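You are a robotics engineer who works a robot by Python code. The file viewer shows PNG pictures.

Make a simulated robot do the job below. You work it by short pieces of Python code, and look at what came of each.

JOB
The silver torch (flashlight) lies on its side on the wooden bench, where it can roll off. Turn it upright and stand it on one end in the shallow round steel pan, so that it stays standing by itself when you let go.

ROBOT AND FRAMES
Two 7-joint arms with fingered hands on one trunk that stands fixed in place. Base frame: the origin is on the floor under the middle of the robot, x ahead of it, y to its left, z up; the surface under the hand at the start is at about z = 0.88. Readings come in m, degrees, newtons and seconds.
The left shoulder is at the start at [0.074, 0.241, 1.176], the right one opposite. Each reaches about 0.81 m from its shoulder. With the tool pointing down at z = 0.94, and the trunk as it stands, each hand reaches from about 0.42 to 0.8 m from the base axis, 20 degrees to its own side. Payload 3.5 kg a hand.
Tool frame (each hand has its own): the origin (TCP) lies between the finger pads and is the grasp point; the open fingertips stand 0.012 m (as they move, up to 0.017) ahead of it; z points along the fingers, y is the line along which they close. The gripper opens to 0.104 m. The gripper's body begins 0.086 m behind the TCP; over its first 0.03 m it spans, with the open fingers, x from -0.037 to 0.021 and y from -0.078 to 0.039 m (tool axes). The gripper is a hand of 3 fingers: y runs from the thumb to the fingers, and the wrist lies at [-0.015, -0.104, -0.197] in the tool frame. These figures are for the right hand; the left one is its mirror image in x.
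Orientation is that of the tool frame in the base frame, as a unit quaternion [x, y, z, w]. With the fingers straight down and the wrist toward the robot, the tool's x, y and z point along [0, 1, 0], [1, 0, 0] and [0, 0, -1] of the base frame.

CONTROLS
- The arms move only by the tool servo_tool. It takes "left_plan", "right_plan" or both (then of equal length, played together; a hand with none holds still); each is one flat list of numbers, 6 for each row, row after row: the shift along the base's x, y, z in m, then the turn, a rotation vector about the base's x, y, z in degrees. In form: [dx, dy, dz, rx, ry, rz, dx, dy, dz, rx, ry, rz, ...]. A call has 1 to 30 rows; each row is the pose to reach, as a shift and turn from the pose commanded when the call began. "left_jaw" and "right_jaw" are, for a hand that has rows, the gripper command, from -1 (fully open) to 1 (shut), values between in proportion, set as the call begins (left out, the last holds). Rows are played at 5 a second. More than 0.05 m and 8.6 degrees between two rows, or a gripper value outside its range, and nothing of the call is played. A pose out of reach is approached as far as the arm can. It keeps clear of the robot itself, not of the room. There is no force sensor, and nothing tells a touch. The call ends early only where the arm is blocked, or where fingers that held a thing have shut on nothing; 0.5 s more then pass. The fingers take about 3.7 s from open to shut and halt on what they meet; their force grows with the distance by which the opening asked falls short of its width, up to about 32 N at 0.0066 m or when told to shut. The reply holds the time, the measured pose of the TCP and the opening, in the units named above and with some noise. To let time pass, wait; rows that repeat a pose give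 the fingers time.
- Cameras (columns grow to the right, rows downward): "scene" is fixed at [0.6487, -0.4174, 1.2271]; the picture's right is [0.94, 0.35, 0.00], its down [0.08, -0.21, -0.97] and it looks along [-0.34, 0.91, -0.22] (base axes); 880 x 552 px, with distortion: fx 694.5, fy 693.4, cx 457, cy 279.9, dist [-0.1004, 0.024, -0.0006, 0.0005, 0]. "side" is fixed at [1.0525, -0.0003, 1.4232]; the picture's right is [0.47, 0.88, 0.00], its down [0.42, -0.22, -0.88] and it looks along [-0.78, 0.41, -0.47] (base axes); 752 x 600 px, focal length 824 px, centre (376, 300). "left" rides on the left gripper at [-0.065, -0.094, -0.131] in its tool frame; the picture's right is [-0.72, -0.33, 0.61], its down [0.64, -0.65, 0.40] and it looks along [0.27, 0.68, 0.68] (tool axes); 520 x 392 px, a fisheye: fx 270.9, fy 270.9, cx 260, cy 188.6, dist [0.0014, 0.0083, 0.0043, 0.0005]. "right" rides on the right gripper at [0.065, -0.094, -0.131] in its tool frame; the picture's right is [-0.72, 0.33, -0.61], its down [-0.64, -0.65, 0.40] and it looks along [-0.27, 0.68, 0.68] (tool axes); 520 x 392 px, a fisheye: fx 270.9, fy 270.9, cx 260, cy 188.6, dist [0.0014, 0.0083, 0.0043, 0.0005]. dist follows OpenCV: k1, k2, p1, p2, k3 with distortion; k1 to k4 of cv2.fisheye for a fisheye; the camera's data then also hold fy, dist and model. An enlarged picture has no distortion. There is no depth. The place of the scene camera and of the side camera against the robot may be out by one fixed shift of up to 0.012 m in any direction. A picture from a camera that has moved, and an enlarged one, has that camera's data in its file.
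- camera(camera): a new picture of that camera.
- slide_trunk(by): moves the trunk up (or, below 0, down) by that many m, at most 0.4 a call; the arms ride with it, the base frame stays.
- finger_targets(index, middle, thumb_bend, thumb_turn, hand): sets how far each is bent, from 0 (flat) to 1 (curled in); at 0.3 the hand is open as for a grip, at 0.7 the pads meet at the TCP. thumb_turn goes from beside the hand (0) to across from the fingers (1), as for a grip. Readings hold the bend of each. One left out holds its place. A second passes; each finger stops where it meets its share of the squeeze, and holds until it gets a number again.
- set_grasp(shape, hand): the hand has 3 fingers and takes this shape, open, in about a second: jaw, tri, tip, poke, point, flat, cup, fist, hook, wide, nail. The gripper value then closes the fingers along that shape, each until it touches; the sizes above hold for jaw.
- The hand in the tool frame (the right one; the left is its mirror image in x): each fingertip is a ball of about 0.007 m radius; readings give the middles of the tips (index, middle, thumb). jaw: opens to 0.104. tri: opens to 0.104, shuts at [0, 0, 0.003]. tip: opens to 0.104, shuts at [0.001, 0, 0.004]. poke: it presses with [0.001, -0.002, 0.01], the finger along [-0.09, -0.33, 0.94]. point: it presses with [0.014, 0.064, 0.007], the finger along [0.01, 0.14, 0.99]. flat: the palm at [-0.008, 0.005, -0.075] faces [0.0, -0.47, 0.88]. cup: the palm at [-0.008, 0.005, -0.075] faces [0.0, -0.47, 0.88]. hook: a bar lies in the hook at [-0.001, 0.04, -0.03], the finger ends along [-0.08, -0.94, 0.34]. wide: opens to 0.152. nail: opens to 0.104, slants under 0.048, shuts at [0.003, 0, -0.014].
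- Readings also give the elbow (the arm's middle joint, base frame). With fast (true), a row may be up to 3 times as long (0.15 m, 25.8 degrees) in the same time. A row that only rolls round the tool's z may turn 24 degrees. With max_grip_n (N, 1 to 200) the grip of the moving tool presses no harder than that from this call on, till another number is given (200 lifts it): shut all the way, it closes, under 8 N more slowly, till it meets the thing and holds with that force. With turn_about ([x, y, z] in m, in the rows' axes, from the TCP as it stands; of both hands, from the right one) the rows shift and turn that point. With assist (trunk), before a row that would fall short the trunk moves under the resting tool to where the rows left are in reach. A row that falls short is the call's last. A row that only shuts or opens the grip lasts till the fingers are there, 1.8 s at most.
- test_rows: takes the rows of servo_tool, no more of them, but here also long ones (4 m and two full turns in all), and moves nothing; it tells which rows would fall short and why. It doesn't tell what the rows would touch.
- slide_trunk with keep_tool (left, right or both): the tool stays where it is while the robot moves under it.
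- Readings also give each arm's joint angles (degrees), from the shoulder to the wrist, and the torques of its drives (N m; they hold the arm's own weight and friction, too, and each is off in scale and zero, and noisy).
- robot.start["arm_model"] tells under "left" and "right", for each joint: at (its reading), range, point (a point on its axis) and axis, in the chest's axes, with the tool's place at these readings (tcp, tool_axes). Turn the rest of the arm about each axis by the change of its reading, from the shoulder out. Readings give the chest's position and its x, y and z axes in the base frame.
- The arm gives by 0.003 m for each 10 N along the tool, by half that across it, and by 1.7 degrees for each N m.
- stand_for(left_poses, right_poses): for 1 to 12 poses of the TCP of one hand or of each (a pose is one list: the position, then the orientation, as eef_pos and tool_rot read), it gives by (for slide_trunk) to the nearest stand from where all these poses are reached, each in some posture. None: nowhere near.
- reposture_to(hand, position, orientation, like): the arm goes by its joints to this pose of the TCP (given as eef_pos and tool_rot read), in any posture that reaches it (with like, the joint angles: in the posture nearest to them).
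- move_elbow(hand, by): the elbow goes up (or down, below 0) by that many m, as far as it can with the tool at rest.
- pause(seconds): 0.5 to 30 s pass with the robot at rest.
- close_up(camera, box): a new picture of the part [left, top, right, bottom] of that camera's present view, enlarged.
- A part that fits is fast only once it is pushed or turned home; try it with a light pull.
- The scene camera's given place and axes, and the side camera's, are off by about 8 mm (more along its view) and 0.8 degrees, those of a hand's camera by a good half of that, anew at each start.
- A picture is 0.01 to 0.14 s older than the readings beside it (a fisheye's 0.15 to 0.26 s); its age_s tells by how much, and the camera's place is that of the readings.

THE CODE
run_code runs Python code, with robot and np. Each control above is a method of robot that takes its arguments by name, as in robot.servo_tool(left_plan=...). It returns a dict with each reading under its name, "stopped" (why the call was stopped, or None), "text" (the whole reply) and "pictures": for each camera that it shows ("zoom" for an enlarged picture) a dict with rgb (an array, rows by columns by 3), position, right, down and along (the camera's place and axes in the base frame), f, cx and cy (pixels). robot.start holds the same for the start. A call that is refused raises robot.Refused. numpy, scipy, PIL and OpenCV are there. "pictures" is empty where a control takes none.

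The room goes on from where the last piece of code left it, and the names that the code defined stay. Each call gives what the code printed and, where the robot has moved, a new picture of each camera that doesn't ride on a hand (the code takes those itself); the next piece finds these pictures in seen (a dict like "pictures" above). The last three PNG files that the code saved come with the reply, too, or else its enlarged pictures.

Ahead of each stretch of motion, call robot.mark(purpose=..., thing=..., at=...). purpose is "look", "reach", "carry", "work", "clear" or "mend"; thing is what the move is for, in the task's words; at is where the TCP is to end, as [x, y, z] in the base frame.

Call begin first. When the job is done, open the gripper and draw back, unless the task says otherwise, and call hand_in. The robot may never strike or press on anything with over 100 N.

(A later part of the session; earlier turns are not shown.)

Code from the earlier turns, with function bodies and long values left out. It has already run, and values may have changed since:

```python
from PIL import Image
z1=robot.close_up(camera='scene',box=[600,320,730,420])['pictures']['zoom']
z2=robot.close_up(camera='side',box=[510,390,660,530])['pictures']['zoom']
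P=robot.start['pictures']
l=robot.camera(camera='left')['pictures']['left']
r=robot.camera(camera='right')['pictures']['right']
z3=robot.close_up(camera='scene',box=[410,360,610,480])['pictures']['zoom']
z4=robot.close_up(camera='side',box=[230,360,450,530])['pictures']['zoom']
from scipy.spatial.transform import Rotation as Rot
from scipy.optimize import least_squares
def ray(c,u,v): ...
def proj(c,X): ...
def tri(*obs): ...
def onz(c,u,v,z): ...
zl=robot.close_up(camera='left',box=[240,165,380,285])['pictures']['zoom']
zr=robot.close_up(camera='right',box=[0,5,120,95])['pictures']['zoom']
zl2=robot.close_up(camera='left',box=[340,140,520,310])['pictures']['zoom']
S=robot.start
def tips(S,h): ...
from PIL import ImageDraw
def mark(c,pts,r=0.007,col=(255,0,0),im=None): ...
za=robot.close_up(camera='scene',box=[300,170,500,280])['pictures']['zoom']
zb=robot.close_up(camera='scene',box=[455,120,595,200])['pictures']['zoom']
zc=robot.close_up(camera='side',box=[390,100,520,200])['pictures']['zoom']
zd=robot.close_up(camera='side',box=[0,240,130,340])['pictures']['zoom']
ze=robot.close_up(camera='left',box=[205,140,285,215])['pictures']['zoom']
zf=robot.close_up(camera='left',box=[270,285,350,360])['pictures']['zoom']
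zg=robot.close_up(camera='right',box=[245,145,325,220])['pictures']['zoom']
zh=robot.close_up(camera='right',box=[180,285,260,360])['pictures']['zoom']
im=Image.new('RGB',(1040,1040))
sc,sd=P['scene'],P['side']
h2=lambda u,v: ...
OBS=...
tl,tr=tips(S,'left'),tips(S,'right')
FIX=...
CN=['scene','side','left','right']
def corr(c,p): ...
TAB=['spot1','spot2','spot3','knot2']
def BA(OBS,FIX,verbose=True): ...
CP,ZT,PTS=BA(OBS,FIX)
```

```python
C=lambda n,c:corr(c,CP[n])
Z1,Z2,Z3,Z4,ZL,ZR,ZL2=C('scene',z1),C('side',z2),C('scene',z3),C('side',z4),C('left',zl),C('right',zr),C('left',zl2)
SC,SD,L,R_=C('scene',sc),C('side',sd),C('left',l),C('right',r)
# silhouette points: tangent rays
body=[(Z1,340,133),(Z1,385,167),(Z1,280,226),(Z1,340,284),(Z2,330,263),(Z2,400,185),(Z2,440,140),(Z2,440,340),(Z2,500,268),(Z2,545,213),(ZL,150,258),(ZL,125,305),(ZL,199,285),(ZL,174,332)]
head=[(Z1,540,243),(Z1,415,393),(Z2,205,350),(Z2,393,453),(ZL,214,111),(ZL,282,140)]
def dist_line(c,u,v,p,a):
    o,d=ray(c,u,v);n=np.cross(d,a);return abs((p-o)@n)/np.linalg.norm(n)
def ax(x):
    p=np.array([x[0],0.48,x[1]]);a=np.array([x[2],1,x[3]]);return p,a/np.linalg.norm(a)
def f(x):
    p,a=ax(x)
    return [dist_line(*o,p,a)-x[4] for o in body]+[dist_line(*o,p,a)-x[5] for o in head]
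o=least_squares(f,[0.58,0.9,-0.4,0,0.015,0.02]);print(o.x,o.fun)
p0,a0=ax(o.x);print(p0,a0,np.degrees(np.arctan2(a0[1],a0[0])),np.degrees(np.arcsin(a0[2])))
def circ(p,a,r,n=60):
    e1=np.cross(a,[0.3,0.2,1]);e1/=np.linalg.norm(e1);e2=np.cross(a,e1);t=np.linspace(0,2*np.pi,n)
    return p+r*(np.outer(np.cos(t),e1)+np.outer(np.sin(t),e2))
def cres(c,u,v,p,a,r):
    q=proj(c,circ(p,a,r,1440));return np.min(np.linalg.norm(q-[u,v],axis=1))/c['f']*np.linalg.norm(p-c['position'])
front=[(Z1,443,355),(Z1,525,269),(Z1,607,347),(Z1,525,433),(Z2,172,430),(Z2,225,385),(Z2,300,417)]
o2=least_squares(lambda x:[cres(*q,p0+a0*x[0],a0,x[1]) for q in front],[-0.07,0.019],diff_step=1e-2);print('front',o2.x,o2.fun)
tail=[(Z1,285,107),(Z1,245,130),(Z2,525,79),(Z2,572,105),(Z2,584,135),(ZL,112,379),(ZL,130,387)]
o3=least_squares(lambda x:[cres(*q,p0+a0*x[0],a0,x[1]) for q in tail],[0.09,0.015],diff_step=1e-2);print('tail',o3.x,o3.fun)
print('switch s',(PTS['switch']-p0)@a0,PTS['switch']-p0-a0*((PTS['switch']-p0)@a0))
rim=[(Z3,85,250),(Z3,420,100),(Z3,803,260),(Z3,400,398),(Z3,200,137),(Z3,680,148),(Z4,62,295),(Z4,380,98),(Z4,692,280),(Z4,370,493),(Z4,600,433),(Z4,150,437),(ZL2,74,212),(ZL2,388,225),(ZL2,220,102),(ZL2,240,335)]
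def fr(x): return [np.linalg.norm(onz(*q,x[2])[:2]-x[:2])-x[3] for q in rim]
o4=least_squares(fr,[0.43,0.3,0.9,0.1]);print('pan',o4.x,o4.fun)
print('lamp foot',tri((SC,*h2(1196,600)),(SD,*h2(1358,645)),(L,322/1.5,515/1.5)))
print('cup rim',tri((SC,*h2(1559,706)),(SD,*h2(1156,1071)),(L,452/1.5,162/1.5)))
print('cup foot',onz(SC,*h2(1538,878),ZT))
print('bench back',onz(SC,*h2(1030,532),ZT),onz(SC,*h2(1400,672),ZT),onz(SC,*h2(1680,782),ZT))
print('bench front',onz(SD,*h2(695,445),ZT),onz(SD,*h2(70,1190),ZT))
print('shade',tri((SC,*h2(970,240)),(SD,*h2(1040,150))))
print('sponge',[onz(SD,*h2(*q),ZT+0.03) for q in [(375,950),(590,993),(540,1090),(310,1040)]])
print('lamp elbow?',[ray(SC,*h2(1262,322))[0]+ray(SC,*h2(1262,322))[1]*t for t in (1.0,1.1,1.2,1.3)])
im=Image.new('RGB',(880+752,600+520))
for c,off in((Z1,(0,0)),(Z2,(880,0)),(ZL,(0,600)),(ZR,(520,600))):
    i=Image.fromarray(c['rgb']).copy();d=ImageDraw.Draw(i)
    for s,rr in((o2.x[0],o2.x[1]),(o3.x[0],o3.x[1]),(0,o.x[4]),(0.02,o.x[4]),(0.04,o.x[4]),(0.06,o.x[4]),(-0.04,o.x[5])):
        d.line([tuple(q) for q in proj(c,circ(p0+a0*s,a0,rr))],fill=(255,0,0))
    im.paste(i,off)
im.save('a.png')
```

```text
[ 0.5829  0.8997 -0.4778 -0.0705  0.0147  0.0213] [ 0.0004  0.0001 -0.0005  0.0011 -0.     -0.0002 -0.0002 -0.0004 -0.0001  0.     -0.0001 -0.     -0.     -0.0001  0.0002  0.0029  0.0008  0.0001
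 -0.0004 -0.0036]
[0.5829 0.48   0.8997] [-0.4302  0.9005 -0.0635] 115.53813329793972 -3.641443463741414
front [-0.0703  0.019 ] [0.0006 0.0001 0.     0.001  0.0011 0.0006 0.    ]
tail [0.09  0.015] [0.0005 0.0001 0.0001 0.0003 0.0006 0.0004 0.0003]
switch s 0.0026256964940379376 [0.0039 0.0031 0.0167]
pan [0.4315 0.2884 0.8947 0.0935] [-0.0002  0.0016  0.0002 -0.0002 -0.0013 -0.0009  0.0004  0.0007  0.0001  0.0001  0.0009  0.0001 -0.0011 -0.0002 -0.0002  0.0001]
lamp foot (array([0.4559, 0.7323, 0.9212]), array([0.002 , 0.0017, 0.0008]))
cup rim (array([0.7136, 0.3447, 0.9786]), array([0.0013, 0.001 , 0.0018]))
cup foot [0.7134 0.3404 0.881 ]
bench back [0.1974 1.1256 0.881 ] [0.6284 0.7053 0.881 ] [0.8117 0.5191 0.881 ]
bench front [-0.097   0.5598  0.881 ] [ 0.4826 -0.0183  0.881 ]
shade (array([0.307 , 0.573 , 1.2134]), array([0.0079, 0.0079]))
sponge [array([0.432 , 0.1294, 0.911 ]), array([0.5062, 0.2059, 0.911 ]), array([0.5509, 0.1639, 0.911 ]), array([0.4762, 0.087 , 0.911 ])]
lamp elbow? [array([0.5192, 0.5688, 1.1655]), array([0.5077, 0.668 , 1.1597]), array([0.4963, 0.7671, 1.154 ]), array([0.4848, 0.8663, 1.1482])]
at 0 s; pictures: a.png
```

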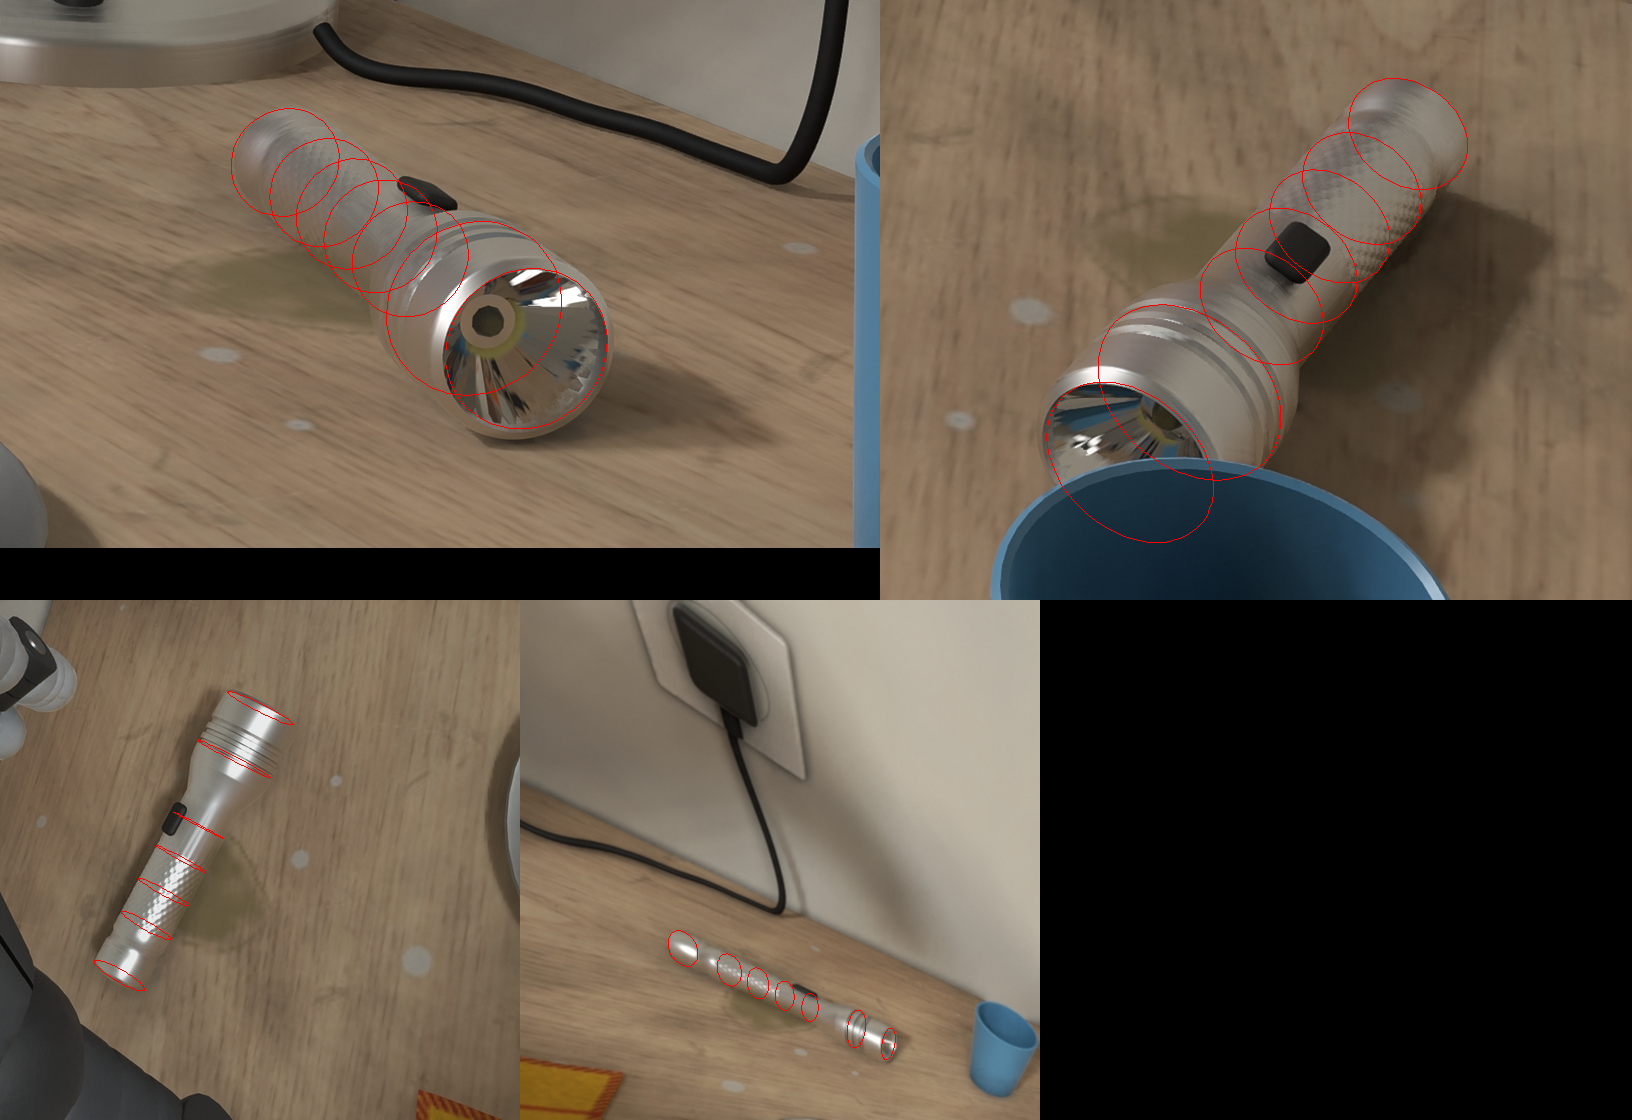

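```python
zt_=robot.close_up(camera='left',box=[255,225,310,275])['pictures']['zoom']
zhd=robot.close_up(camera='left',box=[280,170,335,220])['pictures']['zoom']
zs1=robot.close_up(camera='scene',box=[410,20,660,180])['pictures']['zoom']
zs2=robot.close_up(camera='side',box=[440,0,640,160])['pictures']['zoom']
Image.fromarray(np.concatenate([zt_['rgb'],zhd['rgb']],1)).save('a.png');Image.fromarray(zs1['rgb']).save('b.png');Image.fromarray(zs2['rgb']).save('c.png')
```

```text
at 0 s; pictures: a.png, b.png, c.png
```

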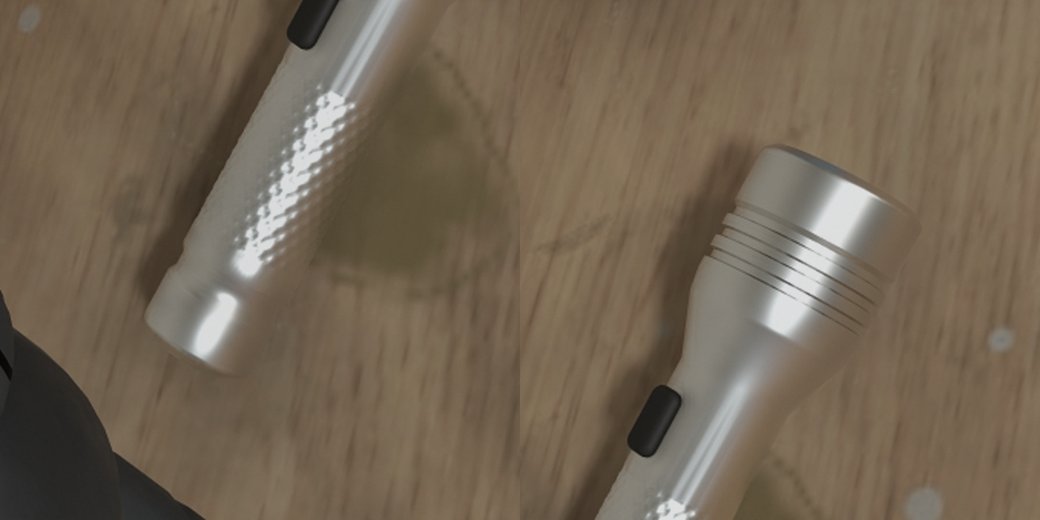

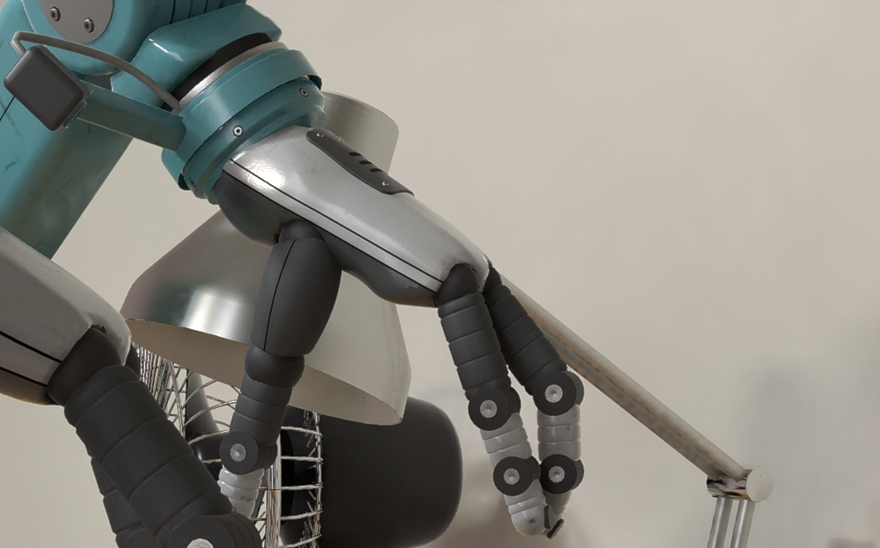

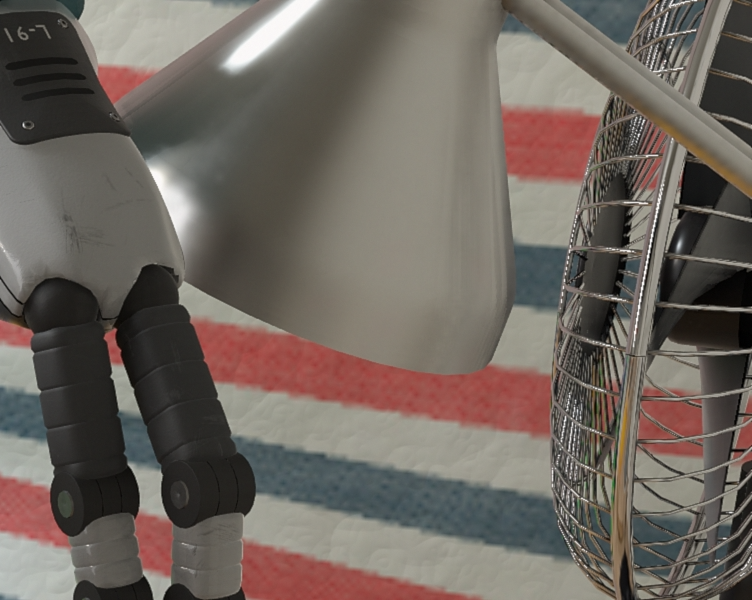

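```python
ZS1,ZS2=C('scene',zs1),C('side',zs2)
shade,e=tri((ZS1,266,371),(ZS2,285,272));print('shade rim centre',shade,e,'r',147/ZS1['f']*np.linalg.norm(shade-ZS1['position']))
# lamp upper arm as the meeting of two planes
def plane(c,p,q):
    o,d1=ray(c,*p);_,d2=ray(c,*q);n=np.cross(d1,d2);return o,n/np.linalg.norm(n)
o_,n_=plane(ZS2,(525,5),(750,170))
def hit(c,u,v):
    o,d=ray(c,u,v);return o+d*((o_-o)@n_)/(d@n_)
lampE,lampT=hit(ZS1,738,482),hit(ZS1,370,185);print(lampE,lampT)
AM=S['arm_model']['left']
def fk(q,St=S,am=AM):
    Rm=np.eye(3);t=np.zeros(3);pts=[]
    for i in range(7):
        p=np.array(am['point'][i]);a=np.array(am['axis'][i]);a=a/np.linalg.norm(a)
        pts.append(Rm@p+t)
        Ri=Rot.from_rotvec(a*np.radians(q[i]-am['at'][i])).as_matrix()
        t=Rm@(p-Ri@p)+t;Rm=Rm@Ri
    Cm=np.array(St['chest axes']).T;cp=np.array(St['chest position'])
    return cp+Cm@(Rm@np.array(am['tcp'])+t),Cm@Rm@np.array(am['tool_axes']).T,cp+np.array(pts)@Cm.T
print(fk(S['left_joint angles']))
ah=np.array([a0[0],a0[1],0]);ah/=np.linalg.norm(ah)
slope=np.radians(-3.4);A=ah*np.cos(slope)+np.array([0,0,np.sin(slope)])
yg=np.array([ah[1],-ah[0],0])
def Rgrasp(t):
    z=np.cos(np.radians(t))*np.array([0,0,-1.])-np.sin(np.radians(t))*ah
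    return Rot.from_matrix(np.stack([np.cross(yg,z),yg,z],1))
def Rplace(t,yaw,up=1):
    Rg=Rgrasp(t);v=np.cross(A,[0,0,up]);R1=Rot.from_rotvec(v/np.linalg.norm(v)*np.arccos(A[2]*up))*Rg
    z=R1.apply([0,0,1]);return Rot.from_euler('z',yaw-np.degrees(np.arctan2(z[1],z[0])),degrees=True)*R1
G=p0+a0*0.03;PL=np.array([0.4315,0.2884,0.884+0.10])
for t in (0,10,20):
    print(t,robot.stand_for(left_poses=[list(G)+list(Rgrasp(t).as_quat())])['text'])
    for yaw in(40,20,0,-20,-40):
        print('  ',yaw,np.degrees((Rplace(t,yaw)*Rgrasp(t).inv()).magnitude()).round(),robot.stand_for(left_poses=[list(G)+list(Rgrasp(t).as_quat()),list(PL)+list(Rplace(t,yaw).as_quat())])['text'])
```

```text
shade rim centre [0.3037 0.5724 1.2088] [0.0013 0.0013] r 0.06705988246199429
[0.487  0.7722 1.1534] [0.3394 0.6089 1.2907]
(array([0.3986, 0.4198, 1.163 ]), array([[ 0.0005,  1.    , -0.0013],
       [ 1.    , -0.0006, -0.0007],
       [-0.0007, -0.0013, -1.    ]]), array([[0.0738, 0.1725, 1.176 ],
       [0.0738, 0.2395, 1.176 ],
       [0.0739, 0.33  , 1.1759],
       [0.0961, 0.5411, 1.194 ],
       [0.1666, 0.5244, 1.2531],
       [0.2944, 0.435 , 1.3605],
       [0.3274, 0.435 , 1.3165]]))
0 by: 0.0
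   40 114.0 by: 0.0
   20 125.0 by: 0.0
   0 137.0 by: 0.0
   -20 150.0 by: 0.0
   -40 163.0 by: 0.0
10 by: -0.1
   40 114.0 by: 0.1
   20 125.0 by: 0.1
   0 137.0 by: 0.0
   -20 150.0 by: 0.0
   -40 163.0 by: 0.0
20 by: -0.1
   40 114.0 by: 0.1
   20 125.0 by: 0.1
   0 137.0 by: 0.0
   -20 150.0 by: -0.1
   -40 163.0 by: -0.1
at 0 s; pictures: scene, side
```

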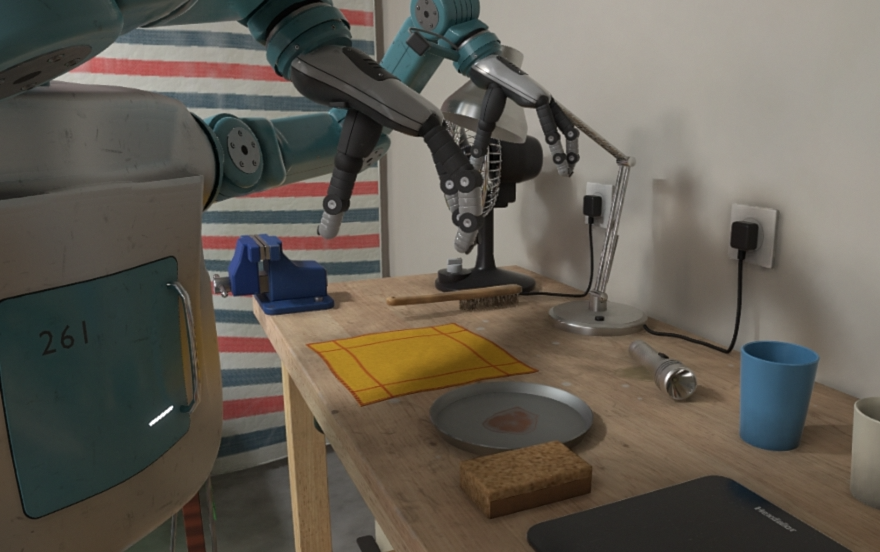

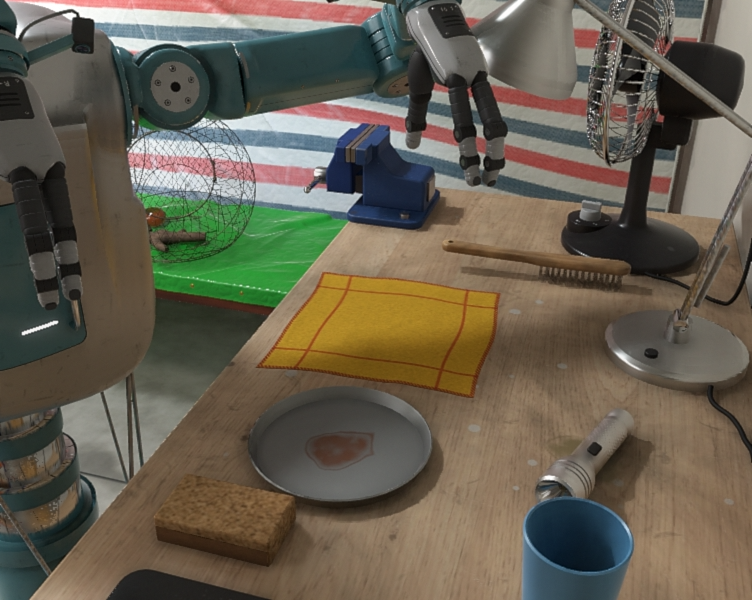

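```python
from scipy.spatial import cKDTree
from scipy.spatial.transform import Slerp
sa=np.array([0.25,0.28,0.93]);sa/=np.linalg.norm(sa)
LP=np.vstack([circ(shade+sa*s,sa,rr,48) for s,rr in [(0,.068),(.01,.067),(.022,.064),(.04,.054),(.06,.041),(.08,.028),(.1,.024),(.13,.024)]]+[np.linspace(lampT,lampE,30),np.linspace(lampE,[0.456,0.732,0.92],30),circ(np.array([0.456,0.725,0.9]),np.array([0,0,1.]),0.085)])
LT=cKDTree(LP)
i1=mark(ZS1,LP,r=0.0007);i2=mark(ZS2,LP,r=0.0007);im=Image.new('RGB',(1632,600));im.paste(i1,(0,0));im.paste(i2,(880,0));im.save('a.png')
RNG=np.array(AM['range'])
def ik(q,p,Rt,St=S):
    q=np.array(q,float)
    for _ in range(30):
        x,M,_p=fk(q,St);e=np.r_[p-x,(Rt*Rot.from_matrix(M).inv()).as_rotvec()]
        if np.linalg.norm(e)<1e-4:break
        J=np.zeros((6,7))
        for i in range(7):
            d=q.copy();d[i]+=0.01;x2,M2,_p=fk(d,St);J[:,i]=np.r_[x2-x,Rot.from_matrix(M2@M.T).as_rotvec()]/0.01
        q+=np.clip(np.linalg.pinv(J)@e,-8,8)
    return q
def armpts(q,St=S):
    x,M,p=fk(q,St)
    return np.vstack([np.linspace(p[2],p[3],8),np.linspace(p[3],p[4],5),np.linspace(p[4],p[5],8),np.linspace(p[5],x+M@[0.008,-0.02,-0.095],6)]),p
def clear(q,St=S):
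    a,p=armpts(q,St);return LT.query(a)[0].min()-0.045,a[:,2].min()-0.045-ZT
def sim(q,path,St=S,every=2):
    for i,(p,Rt) in enumerate(path):
        q=ik(q,p,Rt,St)
        if i%every==0 or i==len(path)-1:
            a,pp=armpts(q,St);print(i,p.round(3),q.round(),'elb',pp[3].round(3),'wr',pp[5].round(3),np.round(clear(q,St),3))
    return q
def seg(pa,Ra,pb,Rb,n):
    s=Slerp([0,1],Rot.concatenate([Ra,Rb]));return [(pa+(pb-pa)*t,s(t)) for t in np.arange(1,n+1)/n]
ps,Rs=np.array(S['left_eef_pos']),Rot.from_quat(S['left_tool_rot'])
q0=np.array(S['left_joint angles'])
print('straight');path=seg(ps,Rs,G+[0,0,0.06],Rgrasp(10),12)+seg(G+[0,0,0.06],Rgrasp(10),G,Rgrasp(10),2)
qg=sim(q0,path)
for yaw in(30,10,-10):
    print('place',yaw);sim(qg,seg(G,Rgrasp(10),G+[0,0,0.06],Rgrasp(10),2)+seg(G+[0,0,0.06],Rgrasp(10),PL+[0,0,0.04],Rplace(10,yaw),18)+seg(PL+[0,0,0.04],Rplace(10,yaw),PL,Rplace(10,yaw),2),every=3)
def rows(path,p,Rc): return [float(v) for (pp,Rr) in path for v in np.r_[pp-p,(Rr*Rc.inv()).as_rotvec(degrees=True)]]
T=robot.test_rows(left_plan=rows(path,ps,Rs));print(T)
```

```text
straight
0 [0.413 0.428 1.146] [ 22.  88.  23. 117.  88. -91.  29.] elb [0.099 0.541 1.184] wr [0.307 0.442 1.342] [0.018 0.247]
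2 [0.442 0.442 1.111] [ 18.  88.  19. 115.  83. -83.  31.] elb [0.101 0.541 1.178] wr [0.334 0.454 1.307] [-0.007  0.247]
4 [0.47  0.457 1.077] [ 13.  93.  12. 111.  81. -70.  35.] elb [0.1  0.54 1.2 ] wr [0.36  0.466 1.272] [-0.025  0.245]
6 [0.499 0.471 1.043] [ -1. 102.  11. 105.  83. -55.  40.] elb [0.113 0.534 1.237] wr [0.387 0.478 1.237] [-0.038  0.211]
8 [0.527 0.485 1.009] [-16. 108.  15.  98.  85. -43.  45.] elb [0.141 0.524 1.256] wr [0.414 0.489 1.202] [-0.041  0.176]
10 [0.556 0.5   0.975] [-30. 114.  19.  90.  88. -34.  49.] elb [0.177 0.511 1.26 ] wr [0.441 0.501 1.167] [-0.04   0.141]
12 [0.57  0.507 0.928] [-42. 118.  20.  84.  88. -25.  54.] elb [0.207 0.502 1.249] wr [0.455 0.506 1.12 ] [-0.034  0.094]
13 [0.57  0.507 0.898] [-48. 119.  20.  83.  84. -21.  59.] elb [0.219 0.498 1.24 ] wr [0.455 0.506 1.09 ] [-0.024  0.064]
place 30
0 [0.57  0.507 0.928] [-42. 118.  20.  84.  88. -25.  54.] elb [0.207 0.501 1.25 ] wr [0.455 0.506 1.12 ] [-0.035  0.094]
3 [0.555 0.483 0.965] [-27. 118.  11. 100.  62. -30.  70.] elb [0.182 0.504 1.277] wr [0.427 0.462 1.148] [-0.036  0.131]
6 [0.532 0.446 0.976] [-23. 112.  11. 117.  33. -44.  77.] elb [0.16  0.517 1.263] wr [0.383 0.403 1.138] [-0.009  0.136]
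9 [0.508 0.41  0.987] [-23. 111.   9. 131.  13. -56.  76.] elb [0.156 0.519 1.257] wr [0.338 0.355 1.121] [0.015 0.136]
12 [0.485 0.373 0.998] [-27. 114.   8. 142.  -4. -68.  71.] elb [0.171 0.514 1.261] wr [0.294 0.32  1.101] [0.027 0.132]
15 [0.462 0.337 1.009] [-35. 120.   6. 149. -20. -80.  63.] elb [0.2   0.5   1.266] wr [0.254 0.297 1.081] [0.023 0.125]
18 [0.439 0.301 1.02 ] [-44. 127.   4. 154. -35. -91.  52.] elb [0.237 0.479 1.266] wr [0.221 0.284 1.065] [0.016 0.119]
21 [0.432 0.288 0.984] [-59. 131.   7. 149. -44. -98.  47.] elb [0.27  0.465 1.225] wr [0.211 0.282 1.022] [0.005 0.077]
place 10
0 [0.57  0.507 0.928] [-42. 118.  20.  84.  88. -25.  54.] elb [0.207 0.501 1.25 ] wr [0.455 0.506 1.12 ] [-0.035  0.094]
3 [0.555 0.483 0.965] [-27. 115.  11. 100.  59. -28.  69.] elb [0.174 0.51  1.269] wr [0.421 0.467 1.144] [-0.035  0.13 ]
6 [0.532 0.446 0.976] [-19. 103.  10. 118.  29. -40.  70.] elb [0.133 0.532 1.229] wr [0.369 0.42  1.128] [0.009 0.133]
9 [0.508 0.41  0.987] [  0.  96. -10. 130.   6. -44.  63.] elb [0.106 0.54  1.2  ] wr [0.321 0.387 1.108] [0.051 0.132]
12 [0.485 0.373 0.998] [  6. 101. -26. 139. -20. -46.  67.] elb [0.102 0.538 1.218] wr [0.28  0.367 1.087] [0.062 0.127]
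15 [0.462 0.337 1.009] [  5. 103. -34. 144. -43. -48.  63.] elb [0.101 0.537 1.228] wr [0.248 0.358 1.07 ] [0.072 0.122]
18 [0.439 0.301 1.02 ] [  3. 106. -38. 146. -62. -47.  57.] elb [0.103 0.534 1.24 ] wr [0.227 0.357 1.062] [0.075 0.118]
21 [0.432 0.288 0.984] [ -2.  98. -39. 142. -72. -44.  51.] elb [0.1   0.541 1.195] wr [0.222 0.358 1.022] [0.095 0.077]
place -10
0 [0.57  0.507 0.928] [-42. 118.  20.  84.  88. -25.  54.] elb [0.207 0.501 1.25 ] wr [0.455 0.506 1.12 ] [-0.035  0.094]
3 [0.555 0.483 0.965] [-26. 113.  11. 101.  58. -27.  68.] elb [0.165 0.516 1.26 ] wr [0.415 0.474 1.139] [-0.032  0.128]
6 [0.532 0.446 0.976] [-10.  92.   6. 117.  31. -35.  56.] elb [0.105 0.541 1.178] wr [0.358 0.439 1.118] [0.046 0.13 ]
9 [0.508 0.41  0.987] [-24.  73.  24. 127.  23. -31.  26.] elb [0.054 0.531 1.095] wr [0.312 0.421 1.093] [0.109 0.127]
12 [0.485 0.373 0.998] [-36.  67.  31. 132.  14. -15.  11.] elb [0.02  0.524 1.086] wr [0.278 0.416 1.071] [0.137 0.122]
15 [0.462 0.337 1.009] [-46.  67.  36. 133.   5.   1.  -1.] elb [0.003 0.523 1.097] wr [0.26  0.42  1.058] [0.149 0.117]
18 [0.439 0.301 1.02 ] [-54.  69.  42. 133.  -5.  16.  -9.] elb [0.003 0.528 1.115] wr [0.257 0.424 1.058] [0.145 0.116]
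21 [0.432 0.288 0.984] [-47.  69.  29. 129.  -6.  21. -21.] elb [0.009 0.526 1.101] wr [0.258 0.425 1.022] [0.17  0.077]
{'stopped': None, 'text': 'every row is in reach\nleft fingertips at the last pose, as now bent (base frame): [[0.625, 0.526, 0.896], [0.619, 0.542, 0.892], [0.517, 0.481, 0.896]]', 'every row is in reach': '', 'left fingertips at the last pose, as now bent (base frame)': [[0.625, 0.526, 0.896], [0.619, 0.542, 0.892], [0.517, 0.481, 0.896]], 'pictures': {}}
at 0 s; pictures: scene, side, a.png
```

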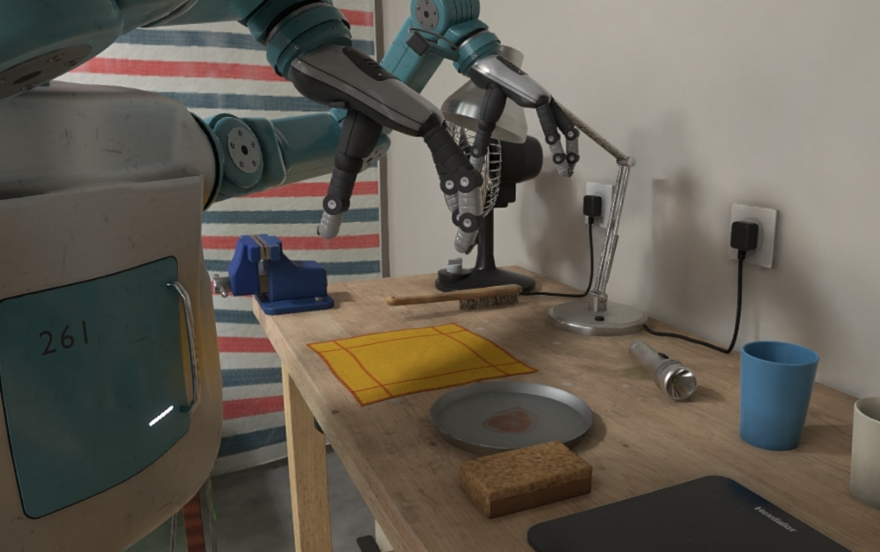

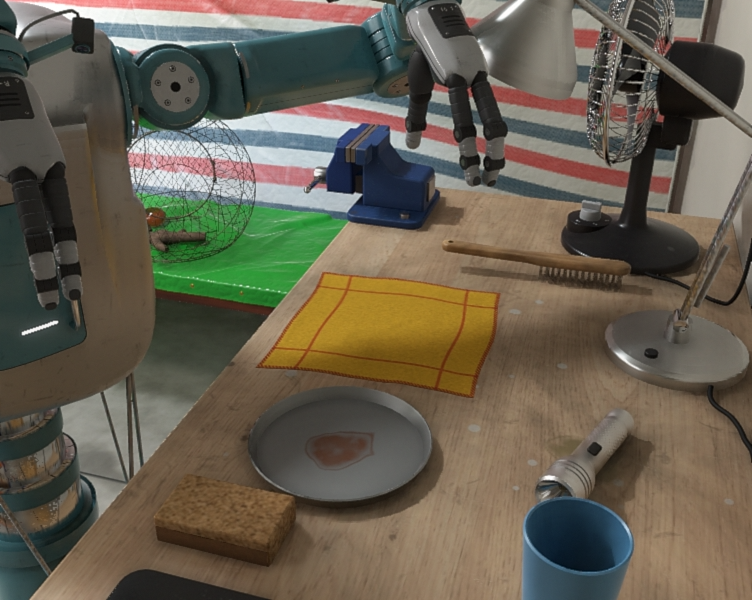

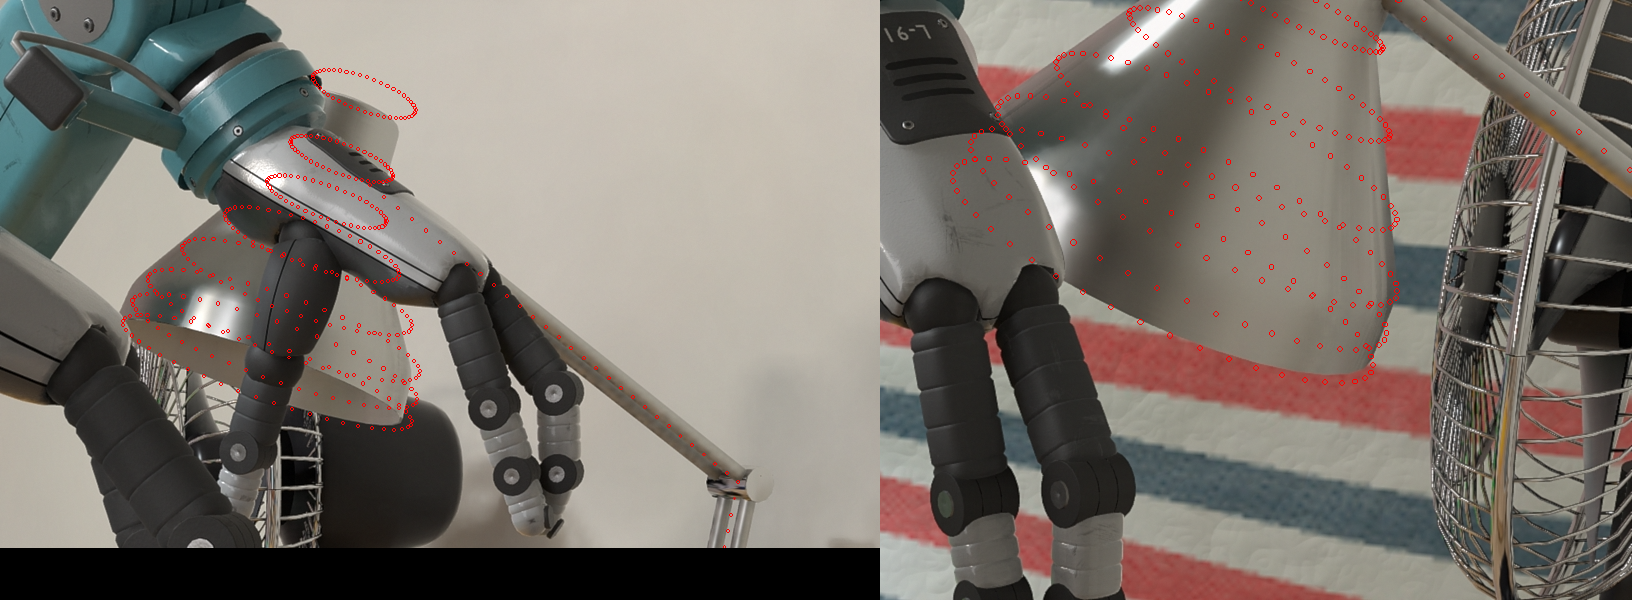

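```python
print('vise top',tri((SC,*h2(520,472)),(SD,*h2(728,268))),'vise base near',onz(SD,*h2(838,458),ZT),onz(SD,*h2(697,440),ZT))
print('brush',tri((SC,*h2(780,600)),(SD,*h2(893,488))))
def jac(q,St=S):
    x,M,p=fk(q,St);J=np.zeros((7,7))
    for i in range(7):
        d=q.copy();d[i]+=0.01;x2,M2,p2=fk(d,St);J[:,i]=np.r_[x2-x,Rot.from_matrix(M2@M.T).as_rotvec(),p2[3,2]-p[3,2]]/0.01
    return J
def elbow_to(q,z,St=S):
    x,M,p=fk(q,St);Rt=Rot.from_matrix(M)
    for _ in range(200):
        e=z-fk(q,St)[2][3,2]
        if abs(e)<0.002:break
        J=jac(q,St);n=np.linalg.svd(J[:6])[2][-1];q=ik(q+n*np.sign(e*(J[6]@n))*1.5,x,Rt,St)
    return q
for t in (0,8):
  for hz in (0.06,):
    pre=G+[0,0,hz]-0.0*yg
    q=q0
    for p_,R__ in seg(ps,Rs,pre,Rgrasp(t),12): q=ik(q,p_,R__)
    for ez in (1.15,1.10,1.06,1.03,1.0):
        q=elbow_to(q,ez)
        cl=[clear(q0+(q-q0)*s)[0] for s in np.linspace(0,1,11)]
        print(t,hz,ez,q.round(),fk(q)[2][3].round(3),np.round(cl,3))
        print('    ',[tuple(fk(q0+(q-q0)*s)[0].round(3).tolist()) for s in (.2,.4,.6,.8)])
print('elbow first')
for ez in (1.16,1.13,1.10,1.07):
    q=elbow_to(q0,ez);print(ez,q.round(),fk(q)[2][3],clear(q))
```

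```text
vise top (array([-0.1398,  0.6135,  1.0141]), array([0.0015, 0.0015])) vise base near [-0.0178  0.6508  0.881 ] [-0.1058  0.5661  0.881 ]
brush (array([0.1211, 0.6132, 0.9183]), array([0.0003, 0.0003]))
0 0.06 1.15 [-97. 108. 106.  87.  60. -64.  46.] [0.193 0.517 1.151] [ 0.033  0.025  0.017  0.006 -0.006 -0.019 -0.034 -0.04  -0.035 -0.012  0.016]
     [(0.435, 0.455, 1.151), (0.476, 0.479, 1.132), (0.518, 0.493, 1.096), (0.554, 0.5, 1.038)]
0 0.06 1.1 [-122.  115.  142.   87.   51.  -73.   39.] [0.196 0.506 1.102] [ 0.033  0.03   0.026  0.018  0.005 -0.01  -0.029 -0.038 -0.022  0.005  0.038]
     [(0.435, 0.46, 1.167), (0.482, 0.478, 1.161), (0.534, 0.478, 1.129), (0.571, 0.481, 1.06)]
0 0.06 1.06 [-131.  123.  161.   87.   42.  -81.   31.] [0.206 0.487 1.062] [ 0.033  0.036  0.035  0.029  0.015 -0.002 -0.021 -0.03  -0.007  0.023  0.055]
     [(0.435, 0.465, 1.185), (0.49, 0.471, 1.194), (0.55, 0.458, 1.165), (0.588, 0.46, 1.086)]
0 0.06 1.03 [-134.  131.  173.   87.   34.  -86.   24.] [0.218 0.463 1.032] [ 0.033  0.04   0.043  0.038  0.026  0.006 -0.014 -0.013  0.01   0.04   0.068]
     [(0.435, 0.468, 1.203), (0.497, 0.463, 1.228), (0.563, 0.437, 1.203), (0.602, 0.443, 1.115)]
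0 0.06 1.0 [-134.  143.  187.   87.   21.  -92.   13.] [0.241 0.422 1.002] [ 0.033  0.048  0.056  0.054  0.038  0.013 -0.003  0.008  0.035  0.063  0.081]
     [(0.436, 0.471, 1.23), (0.504, 0.448, 1.28), (0.575, 0.408, 1.267), (0.619, 0.424, 1.165)]
8 0.06 1.15 [-99. 106. 108.  86.  67. -57.  44.] [0.179 0.523 1.152] [ 0.033  0.024  0.014  0.003 -0.011 -0.025 -0.037 -0.041 -0.038 -0.016  0.012]
     [(0.437, 0.449, 1.15), (0.479, 0.471, 1.128), (0.521, 0.485, 1.091), (0.555, 0.494, 1.035)]
8 0.06 1.1 [-127.  113.  147.   86.   58.  -67.   38.] [0.182 0.512 1.101] [ 0.033  0.029  0.024  0.015  0.002 -0.014 -0.033 -0.04  -0.026 -0.001  0.031]
     [(0.436, 0.455, 1.167), (0.485, 0.468, 1.159), (0.536, 0.469, 1.125), (0.572, 0.474, 1.057)]
8 0.06 1.06 [-135.  122.  166.   86.   49.  -76.   31.] [0.193 0.493 1.06 ] [ 0.033  0.035  0.034  0.027  0.013 -0.005 -0.025 -0.031 -0.01   0.015  0.046]
     [(0.436, 0.459, 1.185), (0.492, 0.462, 1.193), (0.552, 0.447, 1.162), (0.589, 0.453, 1.084)]
8 0.06 1.03 [-137.  130.  178.   86.   41.  -83.   24.] [0.207 0.469 1.03 ] [ 0.033  0.04   0.043  0.037  0.025  0.005 -0.015 -0.018  0.003  0.03   0.055]
     [(0.436, 0.462, 1.203), (0.498, 0.453, 1.226), (0.564, 0.427, 1.201), (0.603, 0.436, 1.114)]
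8 0.06 1.0 [-136.  142.  190.   86.   29.  -90.   14.] [0.231 0.431 1.002] [ 0.033  0.047  0.055  0.052  0.037  0.012 -0.005  0.004  0.026  0.049  0.064]
     [(0.437, 0.466, 1.229), (0.503, 0.441, 1.276), (0.573, 0.402, 1.261), (0.617, 0.42, 1.162)]
elbow first
1.16 [  51.   81.    3.  118.   86. -102.   28.] [0.1263 0.5375 1.1616] (np.float64(0.012105476350225047), np.float64(0.2356441833976336))
1.13 [  55.   71.    7.  118.   80. -113.   27.] [0.1625 0.5256 1.1309] (np.float64(-0.002626850775080354), np.float64(0.2049260749204863))
1.1 [  60.   58.   11.  118.   71. -127.   23.] [0.2124 0.4981 1.1005] (np.float64(-0.004363413151109656), np.float64(0.17448741038455873))
1.07 [  68.   37.   20.  118.   46. -146.    5.] [0.2888 0.4305 1.0807] (np.float64(0.02024824799750799), np.float64(0.15474627120305706))
at 0 s; pictures: none, as the robot has not moved
```

```python
qs=np.array([46,49,-7,87,34,-86,24.])
def report(q):
    ss=np.linspace(0,1,21)
    cl=[clear(q0+(q-q0)*s)[0] for s in ss]
    print(q.round(),fk(q)[2][3].round(3),np.round(cl[::2],3))
    print('    ',[tuple(fk(q0+(q-q0)*s)[0].round(3).tolist()) for s in (.2,.4,.6,.8)])
for t,pre in ((0,G+[0,0,0.06]),(0,np.array([0.53,0.45,0.98])),(0,np.array([0.50,0.41,0.99])),(0,np.array([0.47,0.38,0.99]))):
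    print('pre',pre)
    q=ik(qs,pre,Rgrasp(t))
    for ez in (1.06,1.03,1.0):
        q=elbow_to(q,ez);report(q)
```

```text
pre [0.57   0.507  0.9578]
[ 48.  56. -17.  87.  41. -81.  30.] [0.207 0.485 1.058] [ 0.033  0.012 -0.01  -0.031 -0.042 -0.042 -0.038 -0.019  0.006  0.032  0.057]
     [(0.437, 0.459, 1.135), (0.472, 0.489, 1.095), (0.506, 0.508, 1.049), (0.538, 0.513, 1.001)]
[ 46.  48.  -6.  87.  33. -87.  24.] [0.219 0.462 1.031] [ 0.033  0.011 -0.011 -0.034 -0.037 -0.041 -0.038 -0.017  0.009  0.038  0.069]
     [(0.437, 0.464, 1.138), (0.473, 0.498, 1.1), (0.506, 0.517, 1.052), (0.538, 0.52, 1.003)]
[ 46.  36.   7.  87.  21. -92.  12.] [0.242 0.421 1.001] [ 0.033  0.01  -0.013 -0.036 -0.044 -0.038 -0.035 -0.018  0.012  0.046  0.081]
     [(0.439, 0.472, 1.144), (0.474, 0.512, 1.108), (0.508, 0.534, 1.059), (0.54, 0.532, 1.006)]
pre [0.53 0.45 0.98]
[ 43.  59. -15. 105.  42. -91.  42.] [0.187 0.495 1.059] [ 0.033  0.015 -0.002 -0.017 -0.025 -0.027 -0.016 -0.     0.018  0.037  0.059]
     [(0.425, 0.445, 1.129), (0.451, 0.462, 1.091), (0.477, 0.468, 1.051), (0.503, 0.464, 1.013)]
[ 40.  52.  -7. 105.  37. -96.  36.] [0.197 0.475 1.031] [ 0.033  0.014 -0.003 -0.02  -0.026 -0.025 -0.014  0.002  0.022  0.046  0.07 ]
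     [(0.426, 0.449, 1.13), (0.452, 0.467, 1.091), (0.478, 0.474, 1.051), (0.504, 0.468, 1.013)]
[  40.   42.    2.  105.   28. -102.   27.] [0.214 0.442 1.   ] [ 0.033  0.012 -0.006 -0.022 -0.029 -0.024 -0.014  0.006  0.029  0.054  0.081]
     [(0.427, 0.454, 1.131), (0.453, 0.475, 1.092), (0.479, 0.482, 1.051), (0.505, 0.473, 1.012)]
pre [0.5  0.41 0.99]
[ 41.  60. -14. 117.  43. -97.  50.] [0.181 0.497 1.058] [ 0.033  0.017  0.002 -0.008 -0.013 -0.008  0.001  0.016  0.033  0.052  0.071]
     [(0.418, 0.437, 1.125), (0.438, 0.445, 1.086), (0.458, 0.443, 1.049), (0.479, 0.431, 1.017)]
[  38.   53.   -8.  117.   38. -102.   44.] [0.19  0.479 1.031] [ 0.033  0.015  0.001 -0.011 -0.012 -0.008  0.005  0.021  0.04   0.061  0.082]
     [(0.418, 0.44, 1.124), (0.438, 0.449, 1.085), (0.458, 0.447, 1.048), (0.479, 0.433, 1.015)]
[  38.   44.   -1.  117.   31. -108.   36.] [0.203 0.45  1.001] [ 0.033  0.014 -0.001 -0.012 -0.013 -0.005  0.008  0.026  0.047  0.07   0.094]
     [(0.419, 0.444, 1.124), (0.439, 0.455, 1.084), (0.459, 0.453, 1.046), (0.48, 0.437, 1.014)]
pre [0.47 0.38 0.99]
[  38.   61.  -14.  126.   44. -102.   57.] [0.173 0.5   1.058] [ 0.033  0.018  0.006 -0.001 -0.002  0.006  0.018  0.033  0.05   0.067  0.085]
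     [(0.412, 0.431, 1.12), (0.426, 0.432, 1.08), (0.44, 0.423, 1.044), (0.455, 0.405, 1.013)]
[  36.   54.   -8.  126.   39. -107.   51.] [0.181 0.482 1.029] [ 0.033  0.017  0.004 -0.003 -0.001  0.008  0.022  0.038  0.057  0.077  0.098]
     [(0.412, 0.433, 1.119), (0.426, 0.435, 1.078), (0.44, 0.426, 1.041), (0.455, 0.408, 1.012)]
[  35.   46.   -2.  126.   33. -112.   44.] [0.192 0.456 0.999] [ 0.033  0.015  0.003 -0.004 -0.     0.01   0.026  0.045  0.066  0.088  0.11 ]
     [(0.413, 0.437, 1.118), (0.427, 0.44, 1.076), (0.441, 0.431, 1.039), (0.456, 0.41, 1.01)]
at 0 s; pictures: none, as the robot has not moved
```

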